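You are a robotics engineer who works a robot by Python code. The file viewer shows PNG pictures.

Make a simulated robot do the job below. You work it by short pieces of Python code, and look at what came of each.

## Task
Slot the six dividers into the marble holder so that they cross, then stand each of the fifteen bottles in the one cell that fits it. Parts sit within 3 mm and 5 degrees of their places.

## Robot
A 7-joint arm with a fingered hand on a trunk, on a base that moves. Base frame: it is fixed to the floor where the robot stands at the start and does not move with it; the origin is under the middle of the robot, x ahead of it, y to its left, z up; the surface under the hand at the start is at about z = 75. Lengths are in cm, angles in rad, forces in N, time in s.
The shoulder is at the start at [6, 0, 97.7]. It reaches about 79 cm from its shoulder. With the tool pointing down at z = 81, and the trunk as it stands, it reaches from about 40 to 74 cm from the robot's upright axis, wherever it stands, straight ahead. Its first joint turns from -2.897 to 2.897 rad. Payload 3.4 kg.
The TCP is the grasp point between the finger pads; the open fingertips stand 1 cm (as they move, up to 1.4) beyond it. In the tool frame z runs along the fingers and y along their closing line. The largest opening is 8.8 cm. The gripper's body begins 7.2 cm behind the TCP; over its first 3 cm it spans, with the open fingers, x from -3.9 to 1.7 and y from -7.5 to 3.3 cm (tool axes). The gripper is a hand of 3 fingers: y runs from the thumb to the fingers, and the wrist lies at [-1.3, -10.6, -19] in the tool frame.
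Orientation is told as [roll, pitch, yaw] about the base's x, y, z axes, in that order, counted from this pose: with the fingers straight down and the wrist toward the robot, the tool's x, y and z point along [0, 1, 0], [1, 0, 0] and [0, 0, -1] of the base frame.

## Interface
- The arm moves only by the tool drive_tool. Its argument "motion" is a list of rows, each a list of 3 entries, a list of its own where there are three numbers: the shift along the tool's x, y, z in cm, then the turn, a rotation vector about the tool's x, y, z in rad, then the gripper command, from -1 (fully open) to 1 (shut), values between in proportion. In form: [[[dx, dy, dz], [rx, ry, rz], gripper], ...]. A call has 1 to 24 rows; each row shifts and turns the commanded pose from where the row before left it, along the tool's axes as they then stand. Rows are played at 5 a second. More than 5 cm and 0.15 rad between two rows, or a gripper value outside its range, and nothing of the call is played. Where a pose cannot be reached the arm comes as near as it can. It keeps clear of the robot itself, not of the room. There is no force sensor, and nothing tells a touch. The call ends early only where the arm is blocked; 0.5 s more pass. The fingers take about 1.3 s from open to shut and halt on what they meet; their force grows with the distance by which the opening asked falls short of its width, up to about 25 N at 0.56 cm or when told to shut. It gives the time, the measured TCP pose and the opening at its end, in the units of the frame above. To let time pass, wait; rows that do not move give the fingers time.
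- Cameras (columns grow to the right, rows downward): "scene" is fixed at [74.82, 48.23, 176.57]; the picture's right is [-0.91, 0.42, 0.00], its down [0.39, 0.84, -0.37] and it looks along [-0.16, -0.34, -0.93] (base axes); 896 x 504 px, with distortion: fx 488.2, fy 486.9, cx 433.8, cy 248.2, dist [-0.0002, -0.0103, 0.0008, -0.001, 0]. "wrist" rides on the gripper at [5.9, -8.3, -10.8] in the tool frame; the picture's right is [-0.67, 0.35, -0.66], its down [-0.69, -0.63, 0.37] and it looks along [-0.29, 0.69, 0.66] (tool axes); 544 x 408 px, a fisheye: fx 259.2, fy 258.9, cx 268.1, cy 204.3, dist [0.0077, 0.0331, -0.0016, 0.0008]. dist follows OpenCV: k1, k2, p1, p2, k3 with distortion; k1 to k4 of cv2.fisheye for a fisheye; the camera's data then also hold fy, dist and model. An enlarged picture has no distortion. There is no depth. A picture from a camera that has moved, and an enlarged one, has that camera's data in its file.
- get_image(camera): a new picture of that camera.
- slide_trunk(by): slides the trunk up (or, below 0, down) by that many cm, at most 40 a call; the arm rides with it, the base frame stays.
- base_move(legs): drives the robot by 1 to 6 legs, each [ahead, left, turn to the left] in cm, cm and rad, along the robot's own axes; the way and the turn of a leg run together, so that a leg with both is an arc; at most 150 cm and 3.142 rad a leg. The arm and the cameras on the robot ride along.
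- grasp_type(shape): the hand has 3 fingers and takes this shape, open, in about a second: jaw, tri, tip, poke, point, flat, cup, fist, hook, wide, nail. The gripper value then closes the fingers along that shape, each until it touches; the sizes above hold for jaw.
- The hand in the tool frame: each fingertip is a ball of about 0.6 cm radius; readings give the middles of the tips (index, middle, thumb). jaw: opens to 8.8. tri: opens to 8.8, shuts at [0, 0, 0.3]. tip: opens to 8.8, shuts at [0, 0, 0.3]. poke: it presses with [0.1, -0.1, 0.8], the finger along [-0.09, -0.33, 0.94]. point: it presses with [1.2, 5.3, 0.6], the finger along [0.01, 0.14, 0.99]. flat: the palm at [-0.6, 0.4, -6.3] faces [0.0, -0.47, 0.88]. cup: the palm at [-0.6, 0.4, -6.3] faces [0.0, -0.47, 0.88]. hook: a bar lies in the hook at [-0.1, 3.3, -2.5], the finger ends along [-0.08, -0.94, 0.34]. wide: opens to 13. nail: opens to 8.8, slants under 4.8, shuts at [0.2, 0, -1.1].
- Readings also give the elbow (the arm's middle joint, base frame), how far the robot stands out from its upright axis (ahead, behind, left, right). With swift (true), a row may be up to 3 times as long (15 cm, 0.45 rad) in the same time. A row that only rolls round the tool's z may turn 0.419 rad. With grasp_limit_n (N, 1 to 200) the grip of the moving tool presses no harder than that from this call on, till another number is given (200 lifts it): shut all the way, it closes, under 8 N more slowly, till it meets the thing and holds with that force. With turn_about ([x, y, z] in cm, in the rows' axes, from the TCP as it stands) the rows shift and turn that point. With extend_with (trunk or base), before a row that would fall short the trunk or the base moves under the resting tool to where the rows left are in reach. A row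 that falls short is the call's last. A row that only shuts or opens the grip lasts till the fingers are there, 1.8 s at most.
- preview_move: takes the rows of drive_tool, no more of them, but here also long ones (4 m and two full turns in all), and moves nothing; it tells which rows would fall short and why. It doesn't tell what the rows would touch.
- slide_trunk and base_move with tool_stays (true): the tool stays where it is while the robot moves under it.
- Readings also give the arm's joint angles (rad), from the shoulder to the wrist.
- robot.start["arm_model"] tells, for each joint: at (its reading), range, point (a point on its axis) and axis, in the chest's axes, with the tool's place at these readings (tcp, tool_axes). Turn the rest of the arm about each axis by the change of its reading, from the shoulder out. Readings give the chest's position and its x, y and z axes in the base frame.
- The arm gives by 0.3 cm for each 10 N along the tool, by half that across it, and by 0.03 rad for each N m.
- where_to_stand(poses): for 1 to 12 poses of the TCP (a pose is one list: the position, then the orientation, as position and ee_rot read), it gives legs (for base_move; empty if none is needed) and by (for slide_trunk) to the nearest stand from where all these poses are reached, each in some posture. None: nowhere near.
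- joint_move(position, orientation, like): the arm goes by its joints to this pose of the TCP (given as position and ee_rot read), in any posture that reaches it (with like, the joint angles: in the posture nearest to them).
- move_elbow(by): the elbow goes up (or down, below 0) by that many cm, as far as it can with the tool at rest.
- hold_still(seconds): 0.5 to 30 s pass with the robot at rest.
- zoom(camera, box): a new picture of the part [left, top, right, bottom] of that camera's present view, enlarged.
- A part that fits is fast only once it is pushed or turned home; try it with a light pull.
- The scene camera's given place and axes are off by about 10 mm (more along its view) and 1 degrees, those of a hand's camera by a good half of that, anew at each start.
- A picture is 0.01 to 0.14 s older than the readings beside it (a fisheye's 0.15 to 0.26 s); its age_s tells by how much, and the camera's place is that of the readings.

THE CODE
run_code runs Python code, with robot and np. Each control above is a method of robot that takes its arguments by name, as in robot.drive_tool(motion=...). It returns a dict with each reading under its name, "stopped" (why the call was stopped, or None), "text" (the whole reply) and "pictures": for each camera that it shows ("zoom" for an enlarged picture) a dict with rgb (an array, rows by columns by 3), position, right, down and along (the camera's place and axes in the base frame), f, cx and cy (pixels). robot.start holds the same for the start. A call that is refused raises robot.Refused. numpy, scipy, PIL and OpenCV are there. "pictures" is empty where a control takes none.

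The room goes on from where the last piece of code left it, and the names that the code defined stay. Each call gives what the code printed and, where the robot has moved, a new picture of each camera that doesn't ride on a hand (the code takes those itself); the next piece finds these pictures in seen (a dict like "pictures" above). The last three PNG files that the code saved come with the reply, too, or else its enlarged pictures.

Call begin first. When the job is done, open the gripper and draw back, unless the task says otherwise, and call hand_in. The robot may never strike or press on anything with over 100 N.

Request:
begin()

```text
The code runs in /workdir/runs/start0.
time_s: 0.0
position: [45.49, -9.48, 103.55]
ee_rot: [0.0, 0.0, 0.0]
grip_width: 8.74
shape: jaw
fingertips: [[0.52, 4.91, 0.19], [-0.85, 5.02, 0.36], [0.04, -5.0, 0.1]]
joint angles: [-0.012, -0.15, -0.335, 1.868, 0.208, 0.812, -0.431]
elbow: [5.13, -0.83, 124.14]
trunk travel left (down, up): [-45.0, 14.0]
robot x, y, heading: [-0.08, 0.4, 0.004]
stands out: [51.9, 24.5, 23.7, 23.6]
chest position: [-0.08, -0.03, 97.78]
chest axes: [[1.0, 0.0, 0.0005], [0.0, 1.0, -0.0004], [-0.0005, 0.0004, 1.0]]
at 0 s; pictures: scene
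```

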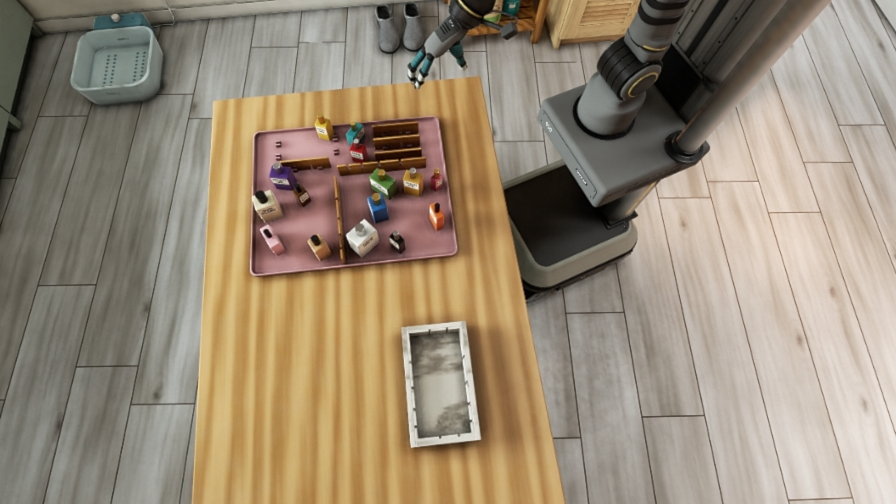

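```python
import cv2, json
from PIL import Image
print(robot.start.keys())
print(robot.start['arm_model'])
print({k:v for k,v in robot.start['pictures']['scene'].items() if k!='rgb'})
def save(p,name): Image.fromarray(p['rgb']).save(name)
z1=robot.zoom(camera='scene',box=[240,100,470,290]); 
z2=robot.zoom(camera='scene',box=[370,310,510,460])
w=robot.get_image(camera='wrist')
print(z1['text'], z2['text'], w['text'])
save(z1['pictures']['zoom'],'a.png'); save(z2['pictures']['zoom'],'b.png'); save(w['pictures']['wrist'],'c.png')
print({k:v for k,v in z1['pictures']['zoom'].items() if k!='rgb'}, z1['pictures']['zoom']['rgb'].shape)
print({k:v for k,v in w['pictures']['wrist'].items() if k!='rgb'})
```

```text
dict_keys(['stopped', 'text', 'time_s', 'position', 'ee_rot', 'grip_width', 'shape', 'fingertips', 'joint angles', 'elbow', 'trunk travel left (down, up)', 'robot x, y, heading', 'stands out', 'chest position', 'chest axes', 'pictures', 'arm_model'])
{'at': [-0.01239, -0.15097, -0.33598, 1.8675, 0.20752, 0.8114, -0.43162], 'range': [[-2.86234, 2.86234], [-1.46608, 2.05949], [-2.56563, 2.56563], [0.03491, 2.56563], [-2.86234, 2.86234], [-2.00713, 2.00713], [-3.00197, 3.00197]], 'point': [[6.04, -0.03, -15.32], [6.05, -0.04, 0.03], [4.88, -0.06, 7.76], [5.36, -1.19, 26.26], [15.16, -4.53, 28.11], [35.02, -10.94, 24.86], [39.23, -10.94, 19.27]], 'axis': [[-0.0005, 0.0004, -1.0], [-0.0124, 0.9999, 0.0004], [-0.1498, -0.0023, 0.9887], [0.3141, 0.9481, 0.0498], [0.9403, -0.3035, -0.1539], [0.3343, 0.9082, 0.252], [0.6014, 0.0003, -0.7989]], 'slides': [False, False, False, False, False, False, False], 'tcp': [45.6, -9.66, 5.87], 'tool_axes': [[0.0001, 1.0, 0.0004], [1.0, -0.0001, -0.0005], [-0.0005, 0.0004, -1.0]]}
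{'position': array([ 74.82,  48.23, 176.57]), 'right': array([-0.9088,  0.4173,  0.    ]), 'down': array([ 0.387 ,  0.8429, -0.3739]), 'along': array([-0.156 , -0.3398, -0.9275]), 'f': 488.2, 'cx': 433.8, 'cy': 248.2, 'fy': 486.9, 'dist': array([-0.0002, -0.0103,  0.0008, -0.001 ,  0.    ]), 'model': 'radial', 'age_s': 0.062}
2.65 times; it has an f, cx and cy of its own 3.36 times; it has an f, cx and cy of its own taken
{'position': array([ 74.82,  48.23, 176.57]), 'right': array([-0.9088,  0.4173,  0.    ]), 'down': array([ 0.387 ,  0.8429, -0.3739]), 'along': array([-0.156 , -0.3398, -0.9275]), 'f': 1294.4, 'cx': 656.6, 'cy': 394.3, 'age_s': 0.062} (506, 896, 3)
{'position': array([ 37.07,  -3.65, 114.37]), 'right': array([ 0.3484, -0.671 ,  0.6545]), 'down': array([-0.629 , -0.6851, -0.3674]), 'along': array([ 0.6949, -0.2837, -0.6607]), 'f': 259.2, 'cx': 268.1, 'cy': 204.3, 'fy': 258.9, 'dist': array([ 0.0077,  0.0331, -0.0016,  0.0008]), 'model': 'fisheye', 'age_s': 0.244}
at 0 s; pictures: a.png, b.png, c.png
```

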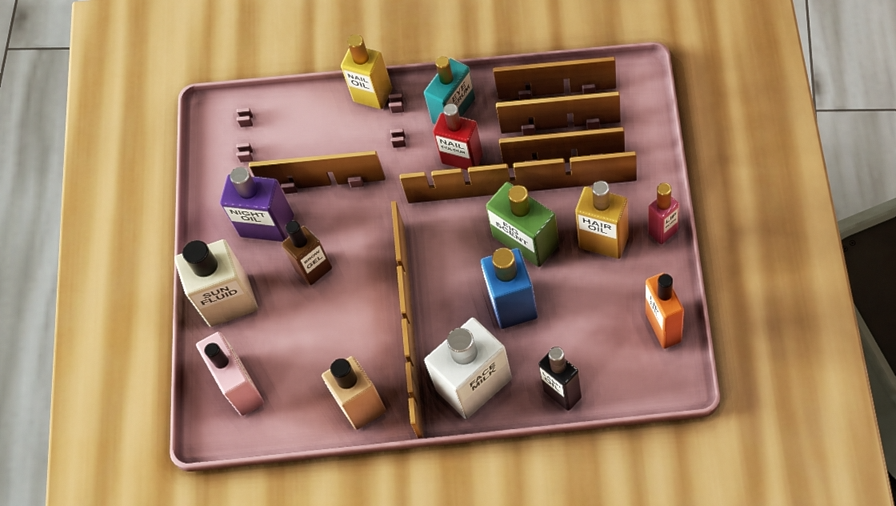

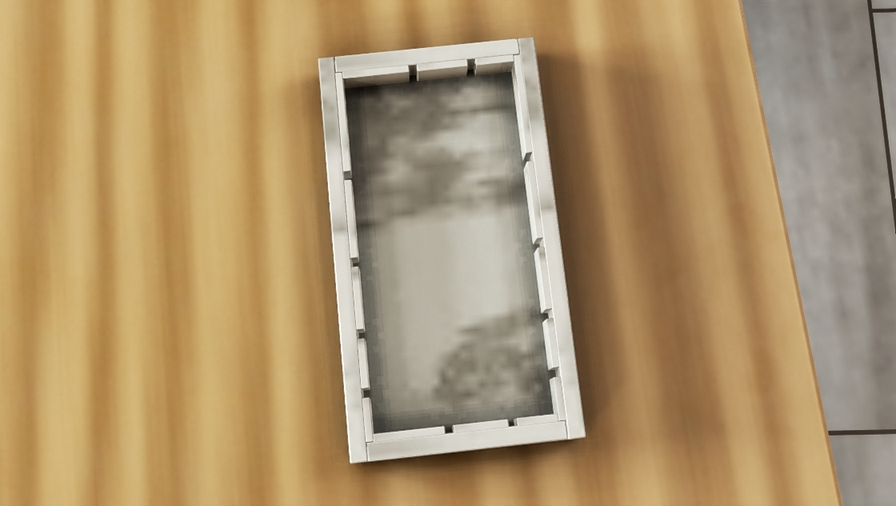

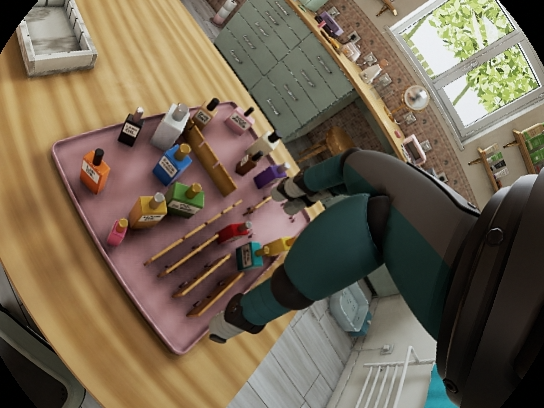

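```python
Z={}
def zoom(box,name,cam='scene'):
    r=robot.zoom(camera=cam,box=box); p=r['pictures']['zoom']; Z[name]=p; save(p,name+'.png'); return p
def ray(p,u,v):
    if p.get('model')=='fisheye':
        K=np.array([[p['f'],0,p['cx']],[0,p['fy'],p['cy']],[0,0,1.]])
        xy=cv2.fisheye.undistortPoints(np.array([[[u,v]]],float),K,np.array(p['dist'],float))[0,0]
    elif p.get('model')=='radial':
        K=np.array([[p['f'],0,p['cx']],[0,p['fy'],p['cy']],[0,0,1.]])
        xy=cv2.undistortPoints(np.array([[[u,v]]],float),K,np.array(p['dist'],float))[0,0]
    else:
        xy=[(u-p['cx'])/p['f'],(v-p['cy'])/p.get('fy',p['f'])]
    d=p['right']*xy[0]+p['down']*xy[1]+p['along']
    return d/np.linalg.norm(d)
def hit(p,u,v,z):
    d=ray(p,u,v); return p['position']+d*(z-p['position'][2])/d[2]
zoom([320,105,470,189],'t1'); zoom([240,105,390,189],'t2'); zoom([320,165,470,270],'t3')
np.set_printoptions(precision=2,suppress=True)
s=robot.start['pictures']['scene']
for uv in [(213,101),(480,77),(560,500),(193,500),(253,131),(440,116),(457,255),(251,275),(402,327),(466,321),(481,440),(411,447)]:
    print(uv,hit(s,*uv,75))
```

```text
(213, 101) [ 92.01 -49.52  75.  ]
(480, 77) [ 26.52 -27.96  75.  ]
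(560, 500) [57.49 66.75 75.  ]
(193, 500) [119.44  38.3   75.  ]
(253, 131) [ 85.4  -36.34  75.  ]
(440, 116) [ 41.27 -21.07  75.  ]
(457, 255) [53.72 14.67 75.  ]
(251, 275) [96.8   0.06 75.  ]
(402, 327) [71.3  24.52 75.  ]
(466, 321) [58.49 28.99 75.  ]
(481, 440) [66.16 51.3  75.  ]
(411, 447) [78.97 46.79 75.  ]
at 0 s; pictures: t1.png, t2.png, t3.png
```

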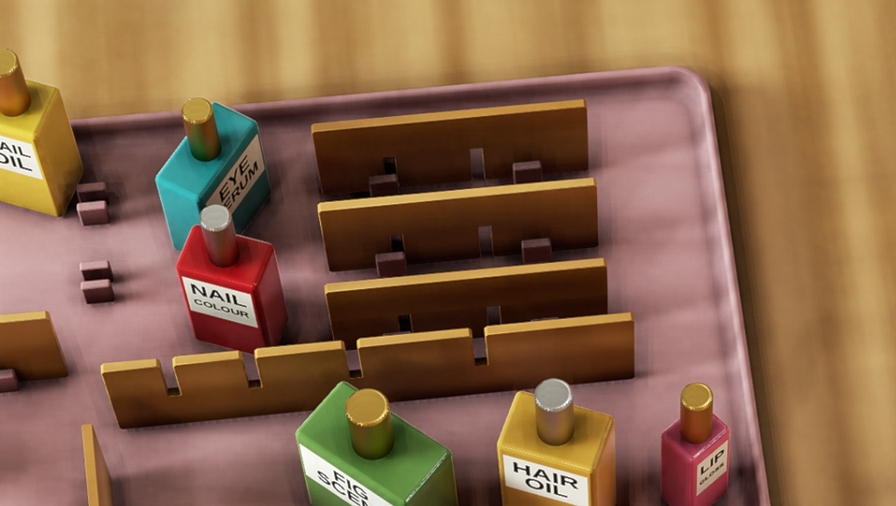

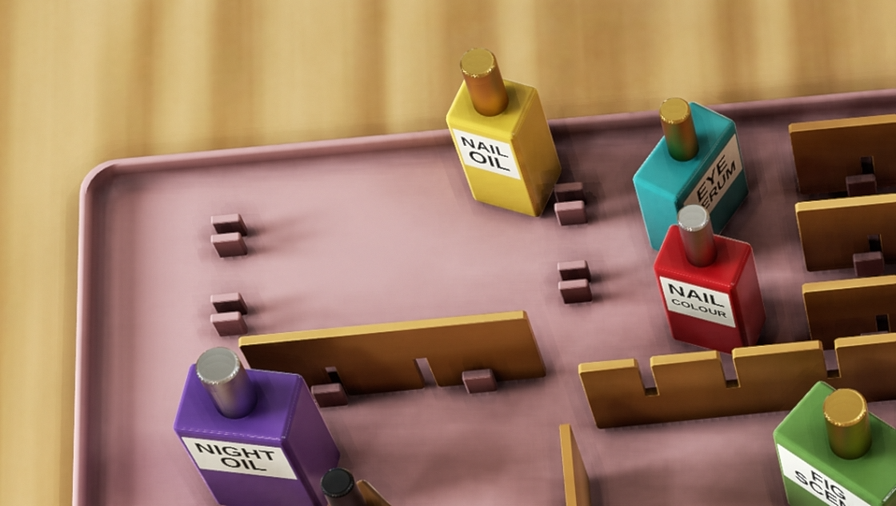

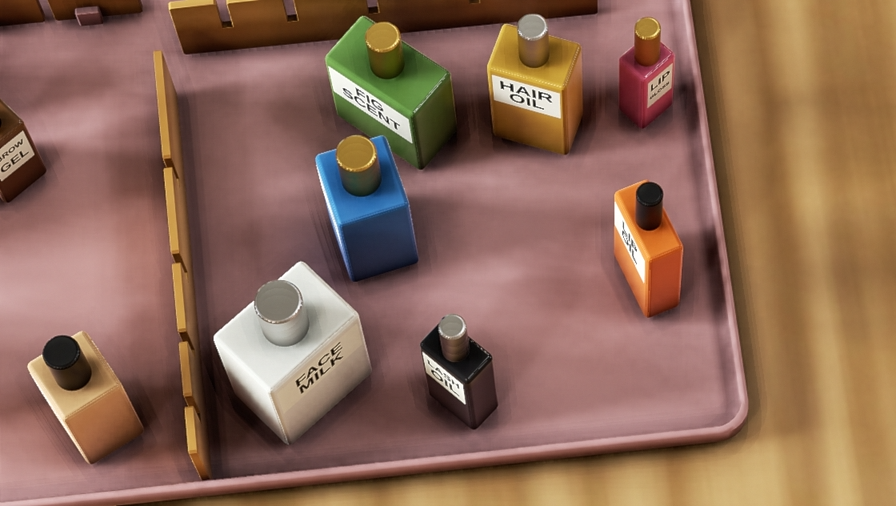

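```python
import time, os
print(os.cpu_count())
r=robot.hold_still(seconds=0.5); print(r['text']); print({k:v for k,v in r.items() if k not in('text','pictures')})
zoom([240,160,390,270],'t4'); zoom([375,310,505,390],'h1'); zoom([480,40,780,320],'rb')
for pos in [[60,0,85],[75,0,85],[80,0,85],[68,38,82],[90,-10,85]]:
    print(pos, robot.where_to_stand(poses=[pos+[0,0,0]])['text'])
```

```text
2
time_s: 0.5
position: [45.53, -9.48, 103.54]
ee_rot: [0.0, -0.002, 0.0]
grip_width: 8.74
shape: jaw
fingertips: [[0.52, 4.91, 0.19], [-0.85, 5.02, 0.36], [0.04, -5.0, 0.1]]
joint angles: [-0.012, -0.15, -0.335, 1.868, 0.208, 0.81, -0.431]
elbow: [5.13, -0.83, 124.14]
trunk travel left (down, up): [-45.0, 14.0]
robot x, y, heading: [-0.08, 0.4, 0.004]
stands out: [51.9, 24.5, 23.7, 23.6]
chest position: [-0.08, -0.03, 97.78]
chest axes: [[1.0, 0.0, 0.0005], [0.0, 1.0, -0.0004], [-0.0005, 0.0004, 1.0]]
{'stopped': None, 'time_s': 0.5, 'position': [45.53, -9.48, 103.54], 'ee_rot': [0.0, -0.002, 0.0], 'grip_width': 8.74, 'shape': 'jaw', 'fingertips': [[0.52, 4.91, 0.19], [-0.85, 5.02, 0.36], [0.04, -5.0, 0.1]], 'joint angles': [-0.012, -0.15, -0.335, 1.868, 0.208, 0.81, -0.431], 'elbow': [5.13, -0.83, 124.14], 'trunk travel left (down, up)': [-45.0, 14.0], 'robot x, y, heading': [-0.08, 0.4, 0.004], 'stands out': [51.9, 24.5, 23.7, 23.6], 'chest position': [-0.08, -0.03, 97.78], 'chest axes': [[1.0, 0.0, 0.0005], [0.0, 1.0, -0.0004], [-0.0005, 0.0004, 1.0]]}
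[60, 0, 85] legs: []
by: 0.0
[75, 0, 85] legs: [[15.0, 22.5, 0.0], [0.0, 0.0, -0.262]]
by: 0.0
[80, 0, 85] legs: [[15.0, 22.5, 0.0], [0.0, 0.0, -0.262]]
by: 0.0
[68, 38, 82] legs: [[7.5, 22.5, 0.0]]
by: 0.0
[90, -10, 85] legs: None
by: None
at 1 s; pictures: scene, t4.png, h1.png, rb.png
```

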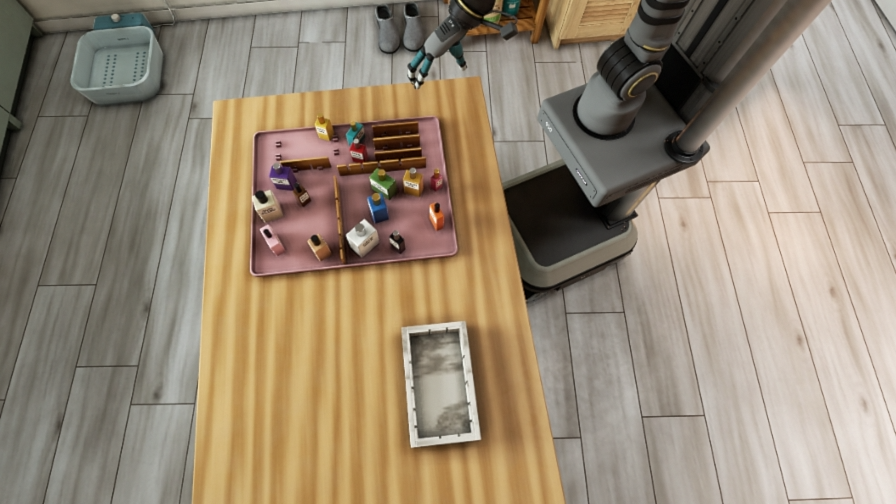

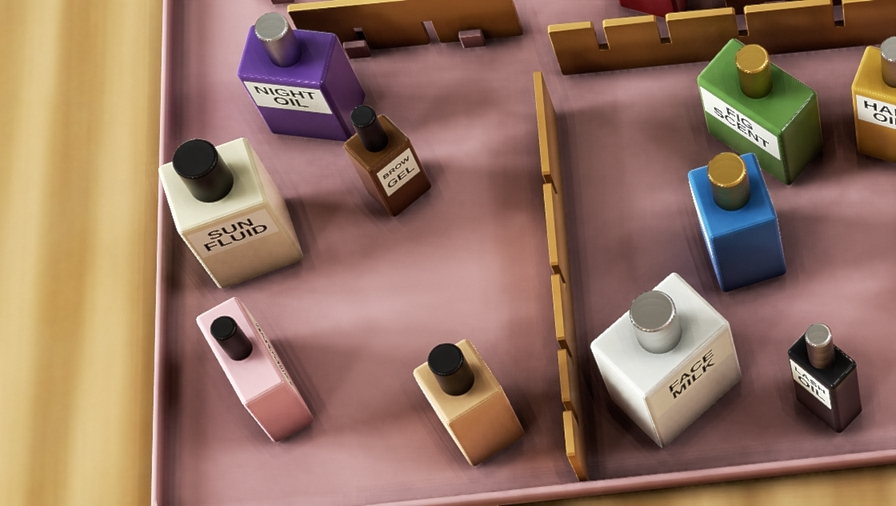

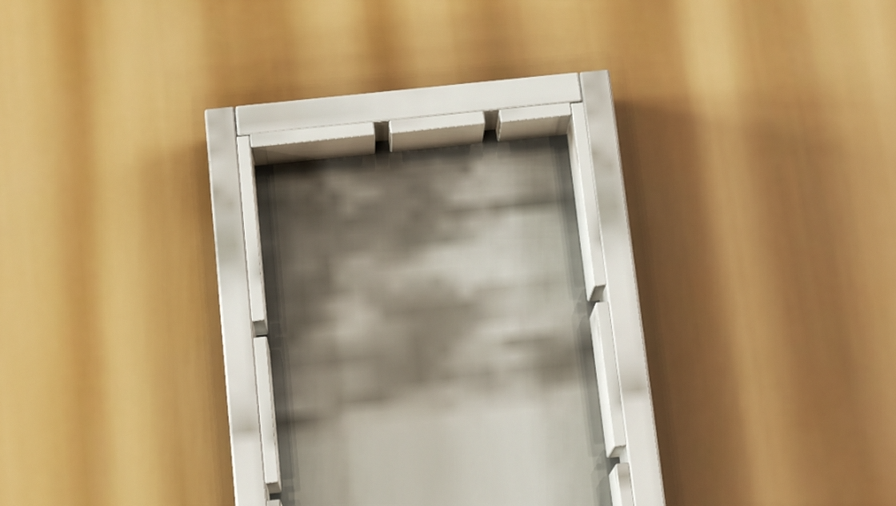

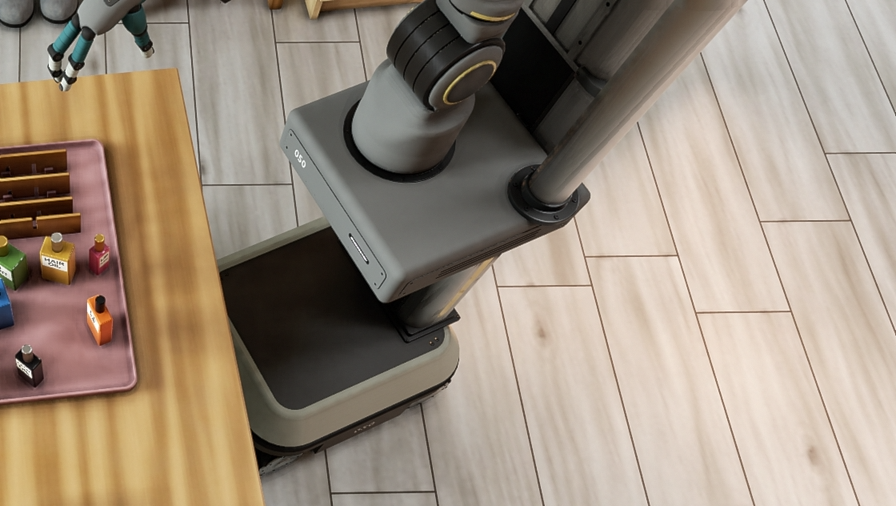

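```python
lib=r'''
import numpy as np, cv2, time, pickle
from PIL import Image
from scipy.spatial.transform import Rotation as Rot
from scipy.optimize import least_squares
R0=np.array([[0,1,0],[1,0,0],[0,0,-1.]]).T
def Rrpy(r): return Rot.from_euler('xyz',r).as_matrix()@R0
def rpyR(R): return Rot.from_matrix(R@R0.T).as_euler('xyz')
def Rz(a): return Rot.from_rotvec([0,0,a]).as_matrix()
def EXP(v): return Rot.from_rotvec(v).as_matrix()
def LOG(R): return Rot.from_matrix(R).as_rotvec()
'''
exec(lib)
class S: pass
S.p=np.array([45.5,-9.5,103.55]); S.R=Rrpy([0,0,0]); S.g=-1.0; S.last=r; S.log=[]
def note_(r):
    S.last=r; S.log.append((S.p.copy(),S.R.copy(),r['position'],r['ee_rot'],r['joint angles'],r['robot x, y, heading'],r['chest position']))
    if r.get('stopped'): print('STOPPED:',r['stopped'])
    return r
def rows_to(p0,Ra,p1,Rb,g,step=4.0,rstep=0.13,n=None):
    rv=LOG(Ra.T@Rb); d=np.array(p1,float)-p0
    if n is None: n=max(1,int(np.ceil(max(np.linalg.norm(d)/step,np.linalg.norm(rv)/rstep))))
    rows=[];R=Ra.copy()
    for i in range(n):
        rows.append([(R.T@d/n).tolist(),(rv/n).tolist(),float(g)]); R=R@EXP(rv/n)
    return rows
def play(rows,**kw):
    for i in range(0,len(rows),24):
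        ch=rows[i:i+24]
        r=robot.drive_tool(motion=ch,**kw)
        for row in ch:
            S.p=S.p+S.R@np.array(row[0]); S.R=S.R@EXP(row[1]); S.g=row[2]
        note_(r)
        if r.get('stopped'):
            print(r['text']); raise RuntimeError('stopped')
    return r
def go(p=None,R=None,g=None,step=4.0,rstep=0.13,check=True,**kw):
    p=S.p if p is None else np.array(p,float); R=S.R if R is None else R; g=S.g if g is None else g
    rows=rows_to(S.p,S.R,p,R,g,step,rstep)
    return play(rows,**kw)
def st():
    r=S.last
    print('cmd',S.p,np.round(rpyR(S.R),3).tolist(),'meas',r['position'],r['ee_rot'],'w',r['grip_width'],'q',r['joint angles'],'base',r['robot x, y, heading'],'chest',r['chest position'])
for uv in [(285,115),(385,300),(590,195)]: print(hit(Z['rb'],*uv,80))
for uv in [(265,470),(455,375),(325,220)]: print(hit(Z['rb'],*uv,20))
r=go(g=0.8); print(r['text'])
zoom([390,0,500,100],'hand'); w=robot.get_image(camera='wrist'); save(w['pictures']['wrist'],'c.png')
t=time.time(); p=zoom([150,130,400,380],'wz','wrist'); print(time.time()-t,p['rgb'].shape,{k:v for k,v in p.items() if k!='rgb'})
```

```text
[ 19.14 -11.12  80.  ]
[21.68 18.57 80.  ]
[-10.67  16.62  80.  ]
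[27.56 21.04 20.  ]
[-15.04  19.69  20.  ]
[ -9.85 -21.05  20.  ]
time_s: 2.6
position: [45.53, -9.48, 103.54]
ee_rot: [0.0, -0.002, 0.0]
grip_width: 0.65
shape: jaw
fingertips: [[0.55, 1.08, 0.44], [-0.9, 0.98, 0.44], [-0.03, -1.1, 0.34]]
joint angles: [-0.012, -0.15, -0.335, 1.868, 0.208, 0.81, -0.431]
elbow: [5.13, -0.83, 124.14]
joints allow a turn about the tool's z of: [2.269, -1.745]
trunk travel left (down, up): [-45.0, 14.0]
robot x, y, heading: [-0.08, 0.4, 0.004]
stands out: [49.9, 24.5, 23.7, 23.6]
chest position: [-0.08, -0.03, 97.78]
chest axes: [[1.0, 0.0, 0.0005], [0.0, 1.0, -0.0004], [-0.0005, 0.0004, 1.0]]
2.0452630519866943 (544, 544, 3) {'position': array([ 37.11,  -3.65, 114.35]), 'right': array([ 0.35, -0.67,  0.66]), 'down': array([-0.63, -0.69, -0.37]), 'along': array([ 0.7 , -0.28, -0.66]), 'f': 440.8, 'cx': 254.0, 'cy': 149.7, 'age_s': 0.241}
at 3 s; pictures: scene, hand.png, c.png, wz.png
```

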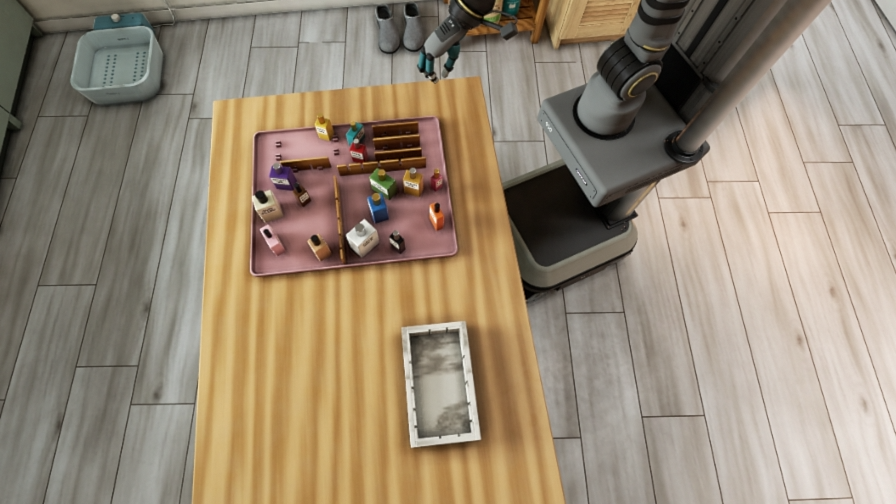

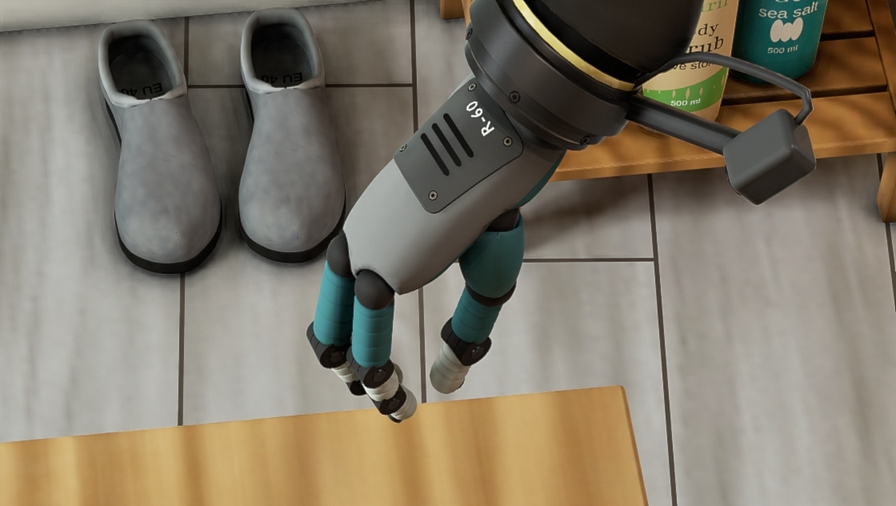

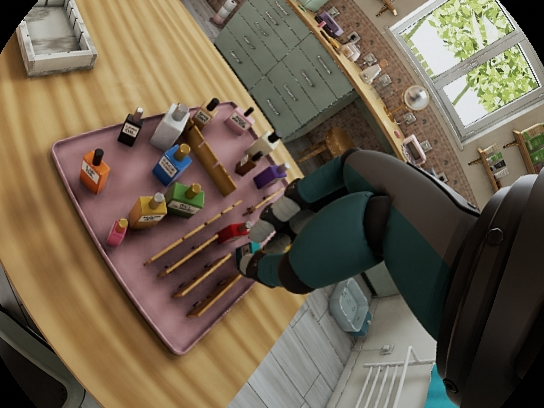

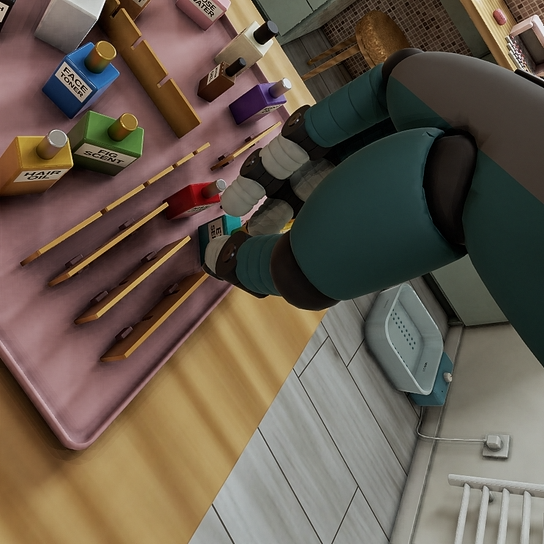

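```python
def sync():
    r=S.last; S.p=np.array(r['position'],float); S.R=Rrpy(r['ee_rot'])
r=note_(robot.base_move(legs=[[-25,20,0],[0,0,-0.316],[-8,0,0]])); sync(); print(r['text'])
w=robot.get_image(camera='wrist'); save(w['pictures']['wrist'],'c.png')
```

```text
time_s: 6.7
position: [7.27, -0.68, 103.53]
ee_rot: [-0.001, -0.003, -0.319]
grip_width: 0.64
shape: jaw
fingertips: [[0.55, 1.08, 0.44], [-0.9, 0.98, 0.44], [-0.03, -1.1, 0.34]]
joint angles: [-0.012, -0.15, -0.335, 1.868, 0.208, 0.81, -0.431]
elbow: [-28.12, 20.01, 123.91]
trunk travel left (down, up): [-45.0, 14.0]
robot x, y, heading: [-32.53, 22.93, -0.318]
stands out: [49.9, 27.3, 26.5, 26.5]
chest position: [-32.93, 22.89, 97.62]
chest axes: [[0.9493, -0.3145, 0.0008], [0.3145, 0.9493, -0.0004], [-0.0006, 0.0006, 1.0]]
at 7 s; pictures: scene, c.png
```

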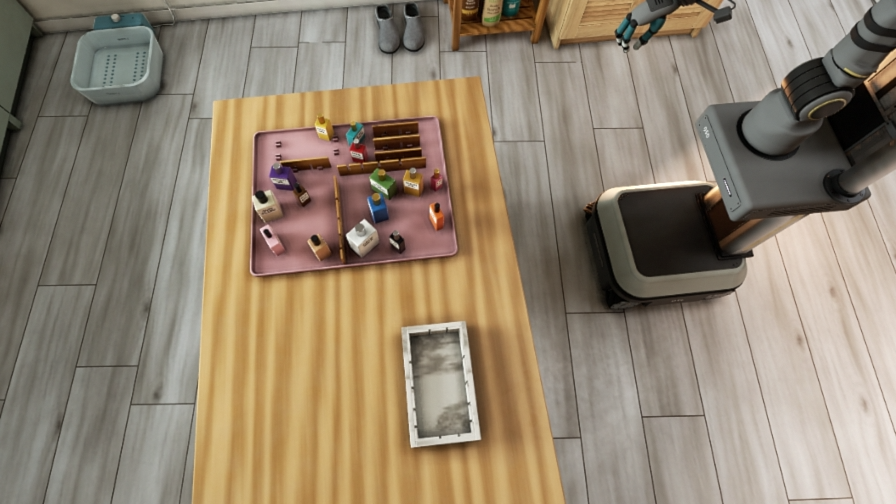

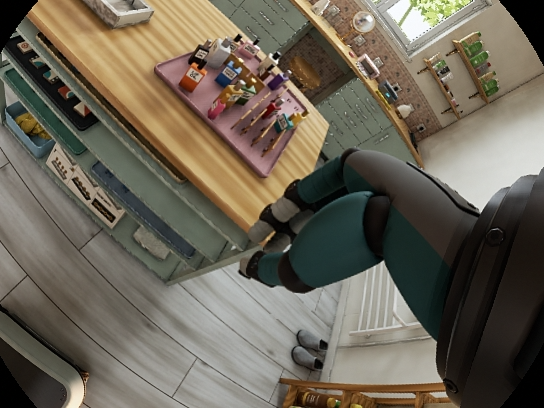

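```python
TH=-0.316
RT=Rz(TH)
def W(u,v,z): return RT@np.array([u,v,z],float)
def T(p): return RT.T@np.array(p,float)
sc=seen['scene']
for n,uv,z in [('slip',(388,54),0),('slip',(415,52),0),('shelf',(455,48),0),('shelf',(537,42),0),('cab',(555,47),0),('cab',(700,35),0),('basket',(160,90),0),('basket',(100,103),0),('cabL',(30,60),0),('cabL',(0,155),0),('wall',(250,18),0),
  ('tc',(213,101),75),('tc',(480,77),75),('tc',(560,500),75),('tc',(193,500),75),('base',(625,308),5),('base',(590,215),5)]:
    print(n,T(hit(sc,*uv,z)))
def basepose():
    x,y,h=S.last['robot x, y, heading']; t=T([x,y,0]); return t[0],t[1],h-TH
def base_to(u,v,h=None):
    bu,bv,bh=basepose(); d=Rz(-bh)@np.array([u-bu,v-bv,0]); legs=[]
    if np.hypot(d[0],d[1])>0.3: legs.append([float(d[0]),float(d[1]),0.])
    if h is not None:
        dh=(h-bh+np.pi)%(2*np.pi)-np.pi
        if abs(dh)>0.01: legs.append([0,0,float(dh)])
    if not legs: return
    r=robot.base_move(legs=legs); S.last=r; sync(); note_(r); print('base',np.round(basepose(),3)); return r
print(basepose())
base_to(0,50,0); st()
w=robot.get_image(camera='wrist'); save(w['pictures']['wrist'],'c.png')
```

```text
slip [  57.98 -101.1     0.  ]
slip [  45.38 -100.87    0.  ]
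shelf [  26.54 -101.16    0.  ]
shelf [ -12.36 -100.46    0.  ]
cab [-20.16 -96.5    0.  ]
cab [-90.59 -96.27   0.  ]
basket [161.39 -92.12   0.  ]
basket [187.33 -87.99   0.  ]
cabL [ 223.78 -117.36    0.  ]
cabL [226.25 -65.41   0.  ]
wall [ 122.34 -131.16    0.  ]
tc [102.84 -18.47  75.  ]
tc [ 33.9  -18.33  75.  ]
tc [33.9  81.31 75.  ]
tc [101.62  73.52  75.  ]
base [-17.78  31.46   5.  ]
base [-13.91  -6.58   5.  ]
(np.float64(-38.04520230378129), np.float64(11.685391806197822), -0.0020000000000000018)
base [ 0.69 50.04 -0.  ]
cmd [ 56.27  24.47 103.7 ] [0.001, -0.002, -0.313] meas [56.27, 24.47, 103.7] [0.001, -0.002, -0.313] w 0.64 q [-0.012, -0.15, -0.335, 1.868, 0.208, 0.81, -0.431] base [16.21, 47.35, -0.317] chest [15.74, 47.48, 97.71]
at 10 s; pictures: scene, c.png
```

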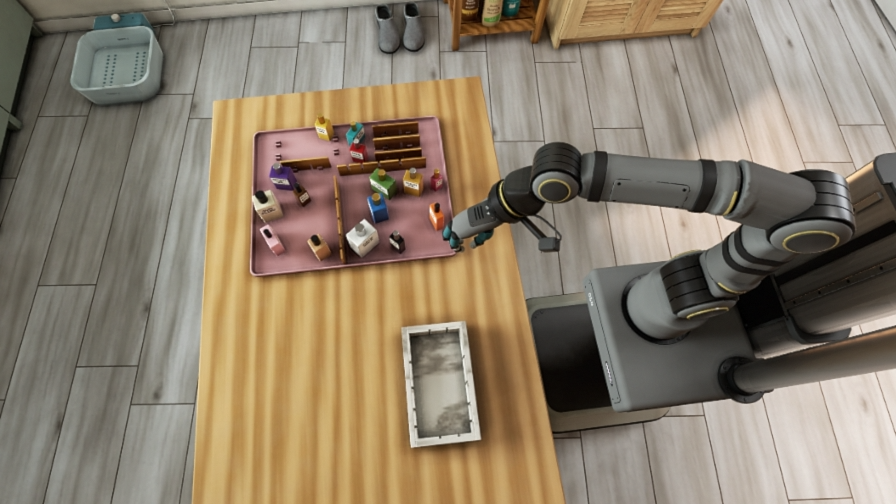

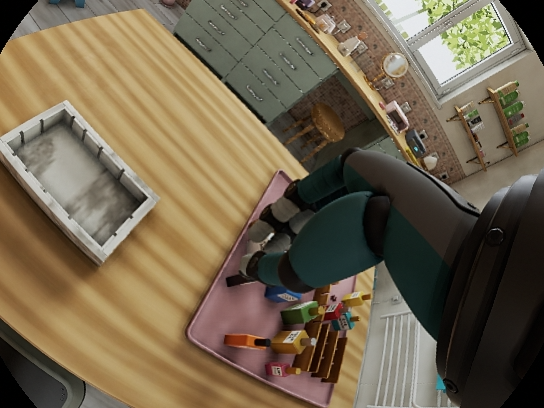

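```python
lib2=r'''
def RY(yaw,pitch=0,roll=0): return Rrpy([roll,pitch,yaw])   # in table frame
def meas():
    r=S.last; return T(r['position']), RT.T@Rrpy(r['ee_rot'])
def sync(): S.p,S.R=meas()
def st():
    r=S.last; p,R=meas()
    print('cmd',S.p,np.round(rpyR(S.R),3).tolist(),'err',p-S.p,np.round(LOG(R@S.R.T),3).tolist(),'w',r['grip_width'],'q',np.round(r['joint angles'],2).tolist(),'base',np.round(basepose(),2),'chest z',r['chest position'][2])
CAL={'scene':np.zeros(6),'wrist':np.zeros(6)}
class Cam:
    def __init__(s,p,kind):
        s.kind=kind; s.rgb=p['rgb']; s.C0=T(p['position']); M=RT.T@np.array([p['right'],p['down'],p['along']]).T
        U_,_,Vt=np.linalg.svd(M); s.R0=U_@Vt
        s.f=p['f']; s.fy=p.get('fy',p['f']); s.cx=p['cx']; s.cy=p['cy']; s.model=p.get('model'); s.dist=p.get('dist')
        s.d=np.zeros(6); s.tool=meas(); s.cmd=(S.p.copy(),S.R.copy()); s.base=basepose()
    def pose(s,cal=None,d=None):
        c=CAL[s.kind] if cal is None else cal; d=s.d if d is None else d
        return s.C0+s.R0@c[:3]+d[:3], EXP(d[3:])@s.R0@EXP(c[3:])
    def proj(s,P,cal=None,d=None):
        C,R=s.pose(cal,d); X=(np.atleast_2d(P)-C)@R
        if s.model=='fisheye':
            r=np.hypot(X[:,0],X[:,1])+1e-9; th=np.arctan2(r,X[:,2]); k=s.dist
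            td=th*(1+k[0]*th**2+k[1]*th**4+k[2]*th**6+k[3]*th**8); x=X[:,0]/r*td; y=X[:,1]/r*td
        else:
            x=X[:,0]/X[:,2]; y=X[:,1]/X[:,2]
            if s.model=='radial':
                k=s.dist; r2=x*x+y*y; q=1+k[0]*r2+k[1]*r2*r2
                x,y=x*q+2*k[2]*x*y+k[3]*(r2+2*x*x), y*q+k[2]*(r2+2*y*y)+2*k[3]*x*y
        return np.c_[s.f*x+s.cx,s.fy*y+s.cy]
    def ray(s,u,v):
        C,R=s.pose(); d=ray(dict(model=s.model,f=s.f,fy=s.fy,cx=s.cx,cy=s.cy,dist=s.dist,right=R[:,0],down=R[:,1],along=R[:,2]),u,v); return C,d
    def hit(s,u,v,z):
        C,d=s.ray(u,v); return C+d*(z-C[2])/d[2]
V={}
def snap(cam,name=None,show=False):
    c=Cam(robot.get_image(camera=cam)['pictures'][cam],cam)
    if name: V[name]=c
    if show: Image.fromarray(c.rgb).save((name or cam)+'.png')
    return c
def zbox(cam,box,name=None,show=False):
    c=Cam(robot.zoom(camera=cam,box=[int(round(b)) for b in box])['pictures']['zoom'],cam)
    if name: V[name]=c
    if show: Image.fromarray(c.rgb).save((name or 'z')+'.png')
    return c
WC_P=None
def predcam(cam):
    if cam=='scene': return SC
    c=Cam.__new__(Cam); c.__dict__.update(WC.__dict__); p,R=meas(); c.C0=p+R@WC_P; c.R0=R@WC_R; c.d=np.zeros(6); return c
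def zat(cam,P,name=None,margin=6,show=False):
    c=predcam(cam); uv=c.proj(np.array(P,float)); lo=uv.min(0)-margin; hi=uv.max(0)+margin
    Wd,H=(896,504) if cam=='scene' else (544,408)
    lo=np.maximum(lo,0); hi=np.minimum(hi,[Wd,H])
    return zbox(cam,[lo[0],lo[1],hi[0],hi[1]],name,show)
def boxpts(lo,hi): return np.array([[x,y,z] for x in (lo[0],hi[0]) for y in (lo[1],hi[1]) for z in (lo[2],hi[2])],float)
def mosaic(ims,name,cols=2):
    h=max(i.shape[0] for i in ims); w=max(i.shape[1] for i in ims); rows=(len(ims)+cols-1)//cols
    M=np.zeros((rows*h,cols*w,3),np.uint8)
    for k,i in enumerate(ims): M[(k//cols)*h:(k//cols)*h+i.shape[0],(k%cols)*w:(k%cols)*w+i.shape[1]]=i
    Image.fromarray(M).save(name)
'''
exec(lib2); sync()
SC=snap('scene'); WC=snap('wrist'); p,R=meas(); WC_P=R.T@(WC.C0-p); WC_R=R.T@WC.R0; print(WC_P,WC_R.T)
HB=boxpts((46,45,75),(61,70,79.5))
zat('scene',boxpts((46,45,75),(61,58,79.5)),'sh1'); zat('scene',boxpts((46,57,75),(61,70,79.5)),'sh2'); 
print(V['sh1'].f,V['sh2'].f)
poses=[((50,46,95),0),((44,52,98),0.5),((58,42,92),0.8),((66,50,95),1.4),((42,60,95),-0.7),((48,72,95),-1.3),((40,50,88),0)]
for k,(p,yaw) in enumerate(poses):
    rows=rows_to(S.p,S.R,np.array(p,float),RY(yaw),S.g,n=1)
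    print(k,robot.preview_move(motion=rows)['text'])
mosaic([V['sh1'].rgb,V['sh2'].rgb],'a.png',1)
```

```text
[  5.86  -8.3  -10.66] [[-0.67  0.35 -0.66]
 [-0.69 -0.63  0.36]
 [-0.29  0.69  0.66]]
2766.4 2647.8
0 every row is in reach
fingertips at the last pose, as now bent (base frame): [[63.1, 28.2, 94.4], [62.6, 26.9, 94.4], [60.9, 28.4, 94.5]]
1 every row is in reach
fingertips at the last pose, as now bent (base frame): [[59.1, 36.3, 97.4], [59.2, 35.0, 97.4], [57.0, 35.5, 97.5]]
2 every row is in reach
fingertips at the last pose, as now bent (base frame): [[69.0, 22.8, 91.4], [69.6, 21.5, 91.4], [67.3, 21.3, 91.5]]
3 would fall short: row 1 (row 1: the arm is stretched; short by 4.0 cm and 0.227 rad; no clear posture reaches the last pose from here; it does with the base 10.0 cm ahead and 0.0 to the left; it does with the tool turned by [-0.244, -0.471, 0.0] rad about the base axes; with extend_with the robot looks for a place from which the rows are in reach)
fingertips at the last pose, as now bent (base frame): [[78.4, 28.1, 94.4], [79.6, 27.4, 94.4], [77.8, 26.0, 94.5]]
4 every row is in reach
fingertips at the last pose, as now bent (base frame): [[59.6, 43.2, 94.4], [58.4, 42.6, 94.4], [58.1, 44.8, 94.5]]
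5 every row is in reach
fingertips at the last pose, as now bent (base frame): [[68.5, 52.3, 94.4], [67.1, 52.5, 94.4], [68.1, 54.5, 94.5]]
6 every row is in reach
fingertips at the last pose, as now bent (base frame): [[54.8, 35.1, 87.4], [54.3, 33.8, 87.5], [52.6, 35.3, 87.6]]
at 10 s; pictures: scene, a.png
```

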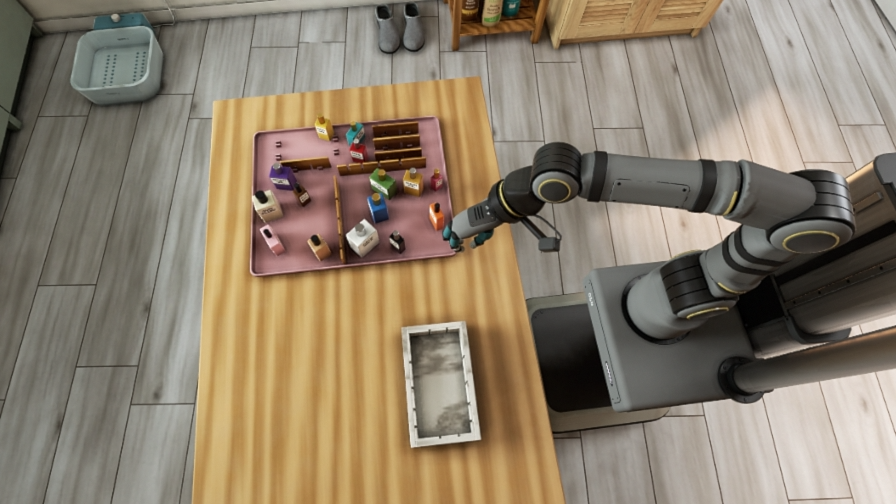

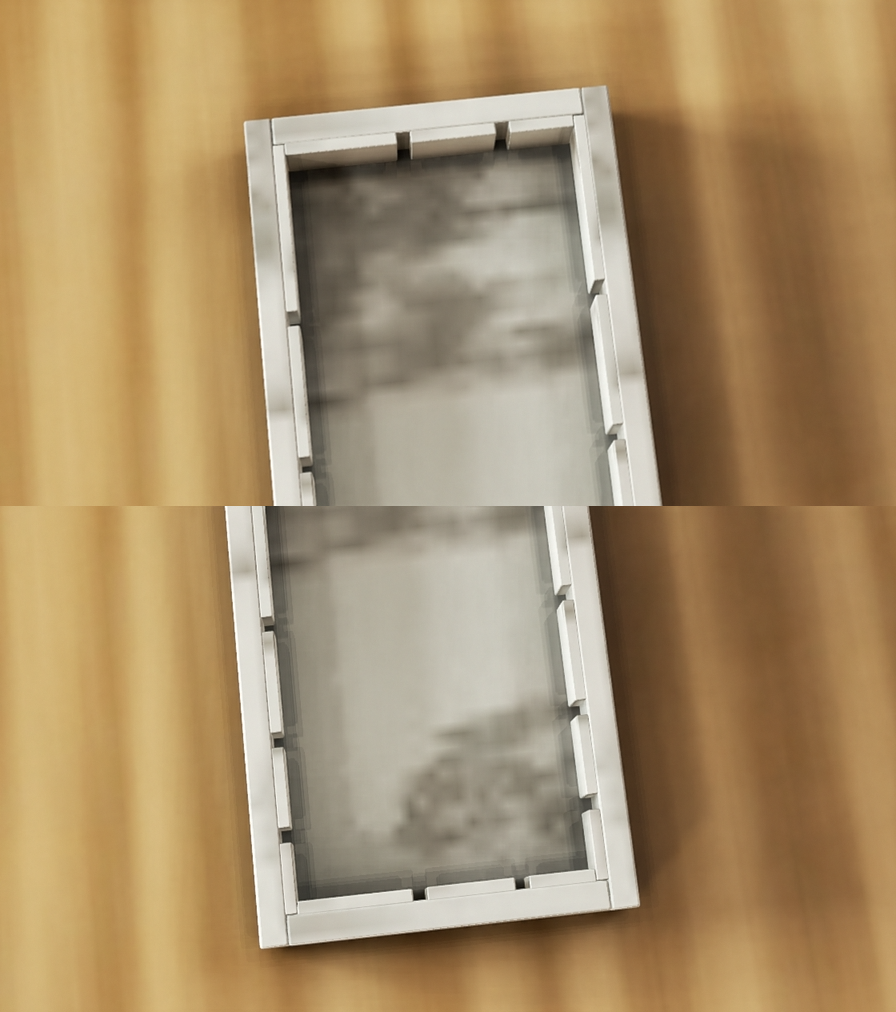

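```python
poses=[((50,46,95),0),((44,52,98),0.5),((58,42,92),0.8),((60,48,95),1.3),((42,60,95),-0.7),((48,72,95),-1.3),((42,50,88),0)]
zat('wrist',HB,'c_s')
for k,(p,yaw) in enumerate(poses):
    go(p,RY(yaw)); st()
    c=zat('wrist',HB,'c%d'%k); pm,Rm=meas(); print('   ',Rm.T@(c.C0-pm),S.R.T@(c.C0-S.p),np.round(LOG((S.R@WC_R).T@c.R0),4).tolist(),c.f,c.rgb.shape)
mosaic([V['c_s'].rgb]+[V['c%d'%k].rgb for k in range(3)],'a.png');mosaic([V['c%d'%k].rgb for k in range(3,7)],'b.png')
```

```text
cmd [50. 46. 95.] [0.0, 0.0, 0.0] err [0.19 0.03 0.2 ] [-0.001, -0.002, 0.003] w 0.63 q [-0.08, 0.02, -0.24, 1.97, 0.21, 0.52, -0.31] base [ 0.69 50.03 -0.  ] chest z 97.71
    [  5.85  -8.33 -10.85] [  5.87  -8.18 -11.03] [0.0057, 0.0002, -0.0015] 342.6 (544, 544, 3)
cmd [44. 52. 98.] [0.0, 0.0, 0.5] err [ 0.1  -0.01 -0.02] [-0.0, 0.001, 0.003] w 0.63 q [-0.13, -0.17, -0.26, 2.07, 0.48, 0.76, -0.91] base [ 0.69 50.03 -0.  ] chest z 97.71
    [  5.83  -8.3  -10.69] [  5.75  -8.23 -10.68] [0.0031, -0.0004, -0.001] 559.8 (544, 544, 3)
cmd [58. 42. 92.] [0.0, 0.0, 0.8] err [ 0.18  0.03 -0.32] [-0.004, 0.003, -0.001] w 0.63 q [0.13, 0.64, -0.34, 1.27, 0.88, 1.15, -1.51] base [ 0.69 50.03 -0.  ] chest z 97.71
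    [  5.96  -8.31 -10.89] [  5.86  -8.11 -10.61] [-0.0014, -0.0036, -0.0005] 399.1 (544, 544, 3)
cmd [60. 48. 95.] [0.0, 0.0, 1.3] err [ 0.14 -0.   -0.16] [-0.005, 0.001, -0.004] w 0.63 q [0.16, 0.9, -0.22, 0.71, 0.81, 1.56, -1.6] base [ 0.69 50.03 -0.  ] chest z 97.71
    [  5.81  -8.32 -10.72] [  5.7   -8.21 -10.6 ] [-0.0015, 0.0012, 0.0022] 388.5 (544, 544, 3)
cmd [42. 60. 95.] [0.0, 0.0, -0.7] err [ 0.15 -0.09 -0.18] [-0.003, -0.003, 0.0] w 0.63 q [-0.48, -0.08, 0.04, 2.09, -0.73, 1.02, 1.58] base [ 0.69 50.03 -0.  ] chest z 97.71
    [  5.93  -8.49 -10.92] [  5.96  -8.37 -10.71] [0.008, 0.0025, 0.0011] 509.9 (544, 544, 3)
cmd [48. 72. 95.] [0.0, 0.0, -1.3] err [ 0.02 -0.06 -0.43] [-0.006, 0.003, -0.002] w 0.63 q [-0.69, 0.63, 0.0, 1.16, -0.58, 1.65, 2.04] base [ 0.69 50.03 -0.  ] chest z 97.57
    [  5.73  -8.33 -10.86] [  5.79  -8.3  -10.37] [0.0019, 0.0053, -0.0002] 603.9 (544, 544, 3)
cmd [42. 50. 88.] [0.0, 0.0, 0.0] err [-0.14 -0.19 -0.16] [-0.002, 0.0, -0.001] w 0.63 q [-0.58, -0.21, -0.61, 2.43, -0.35, 0.25, 0.25] base [ 0.69 50.03 -0.  ] chest z 97.57
    [  5.87  -8.22 -10.68] [  5.71  -8.35 -10.51] [0.0018, 0.0005, -0.0016] 394.6 (544, 544, 3)
at 24 s; pictures: scene, a.png, b.png
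```

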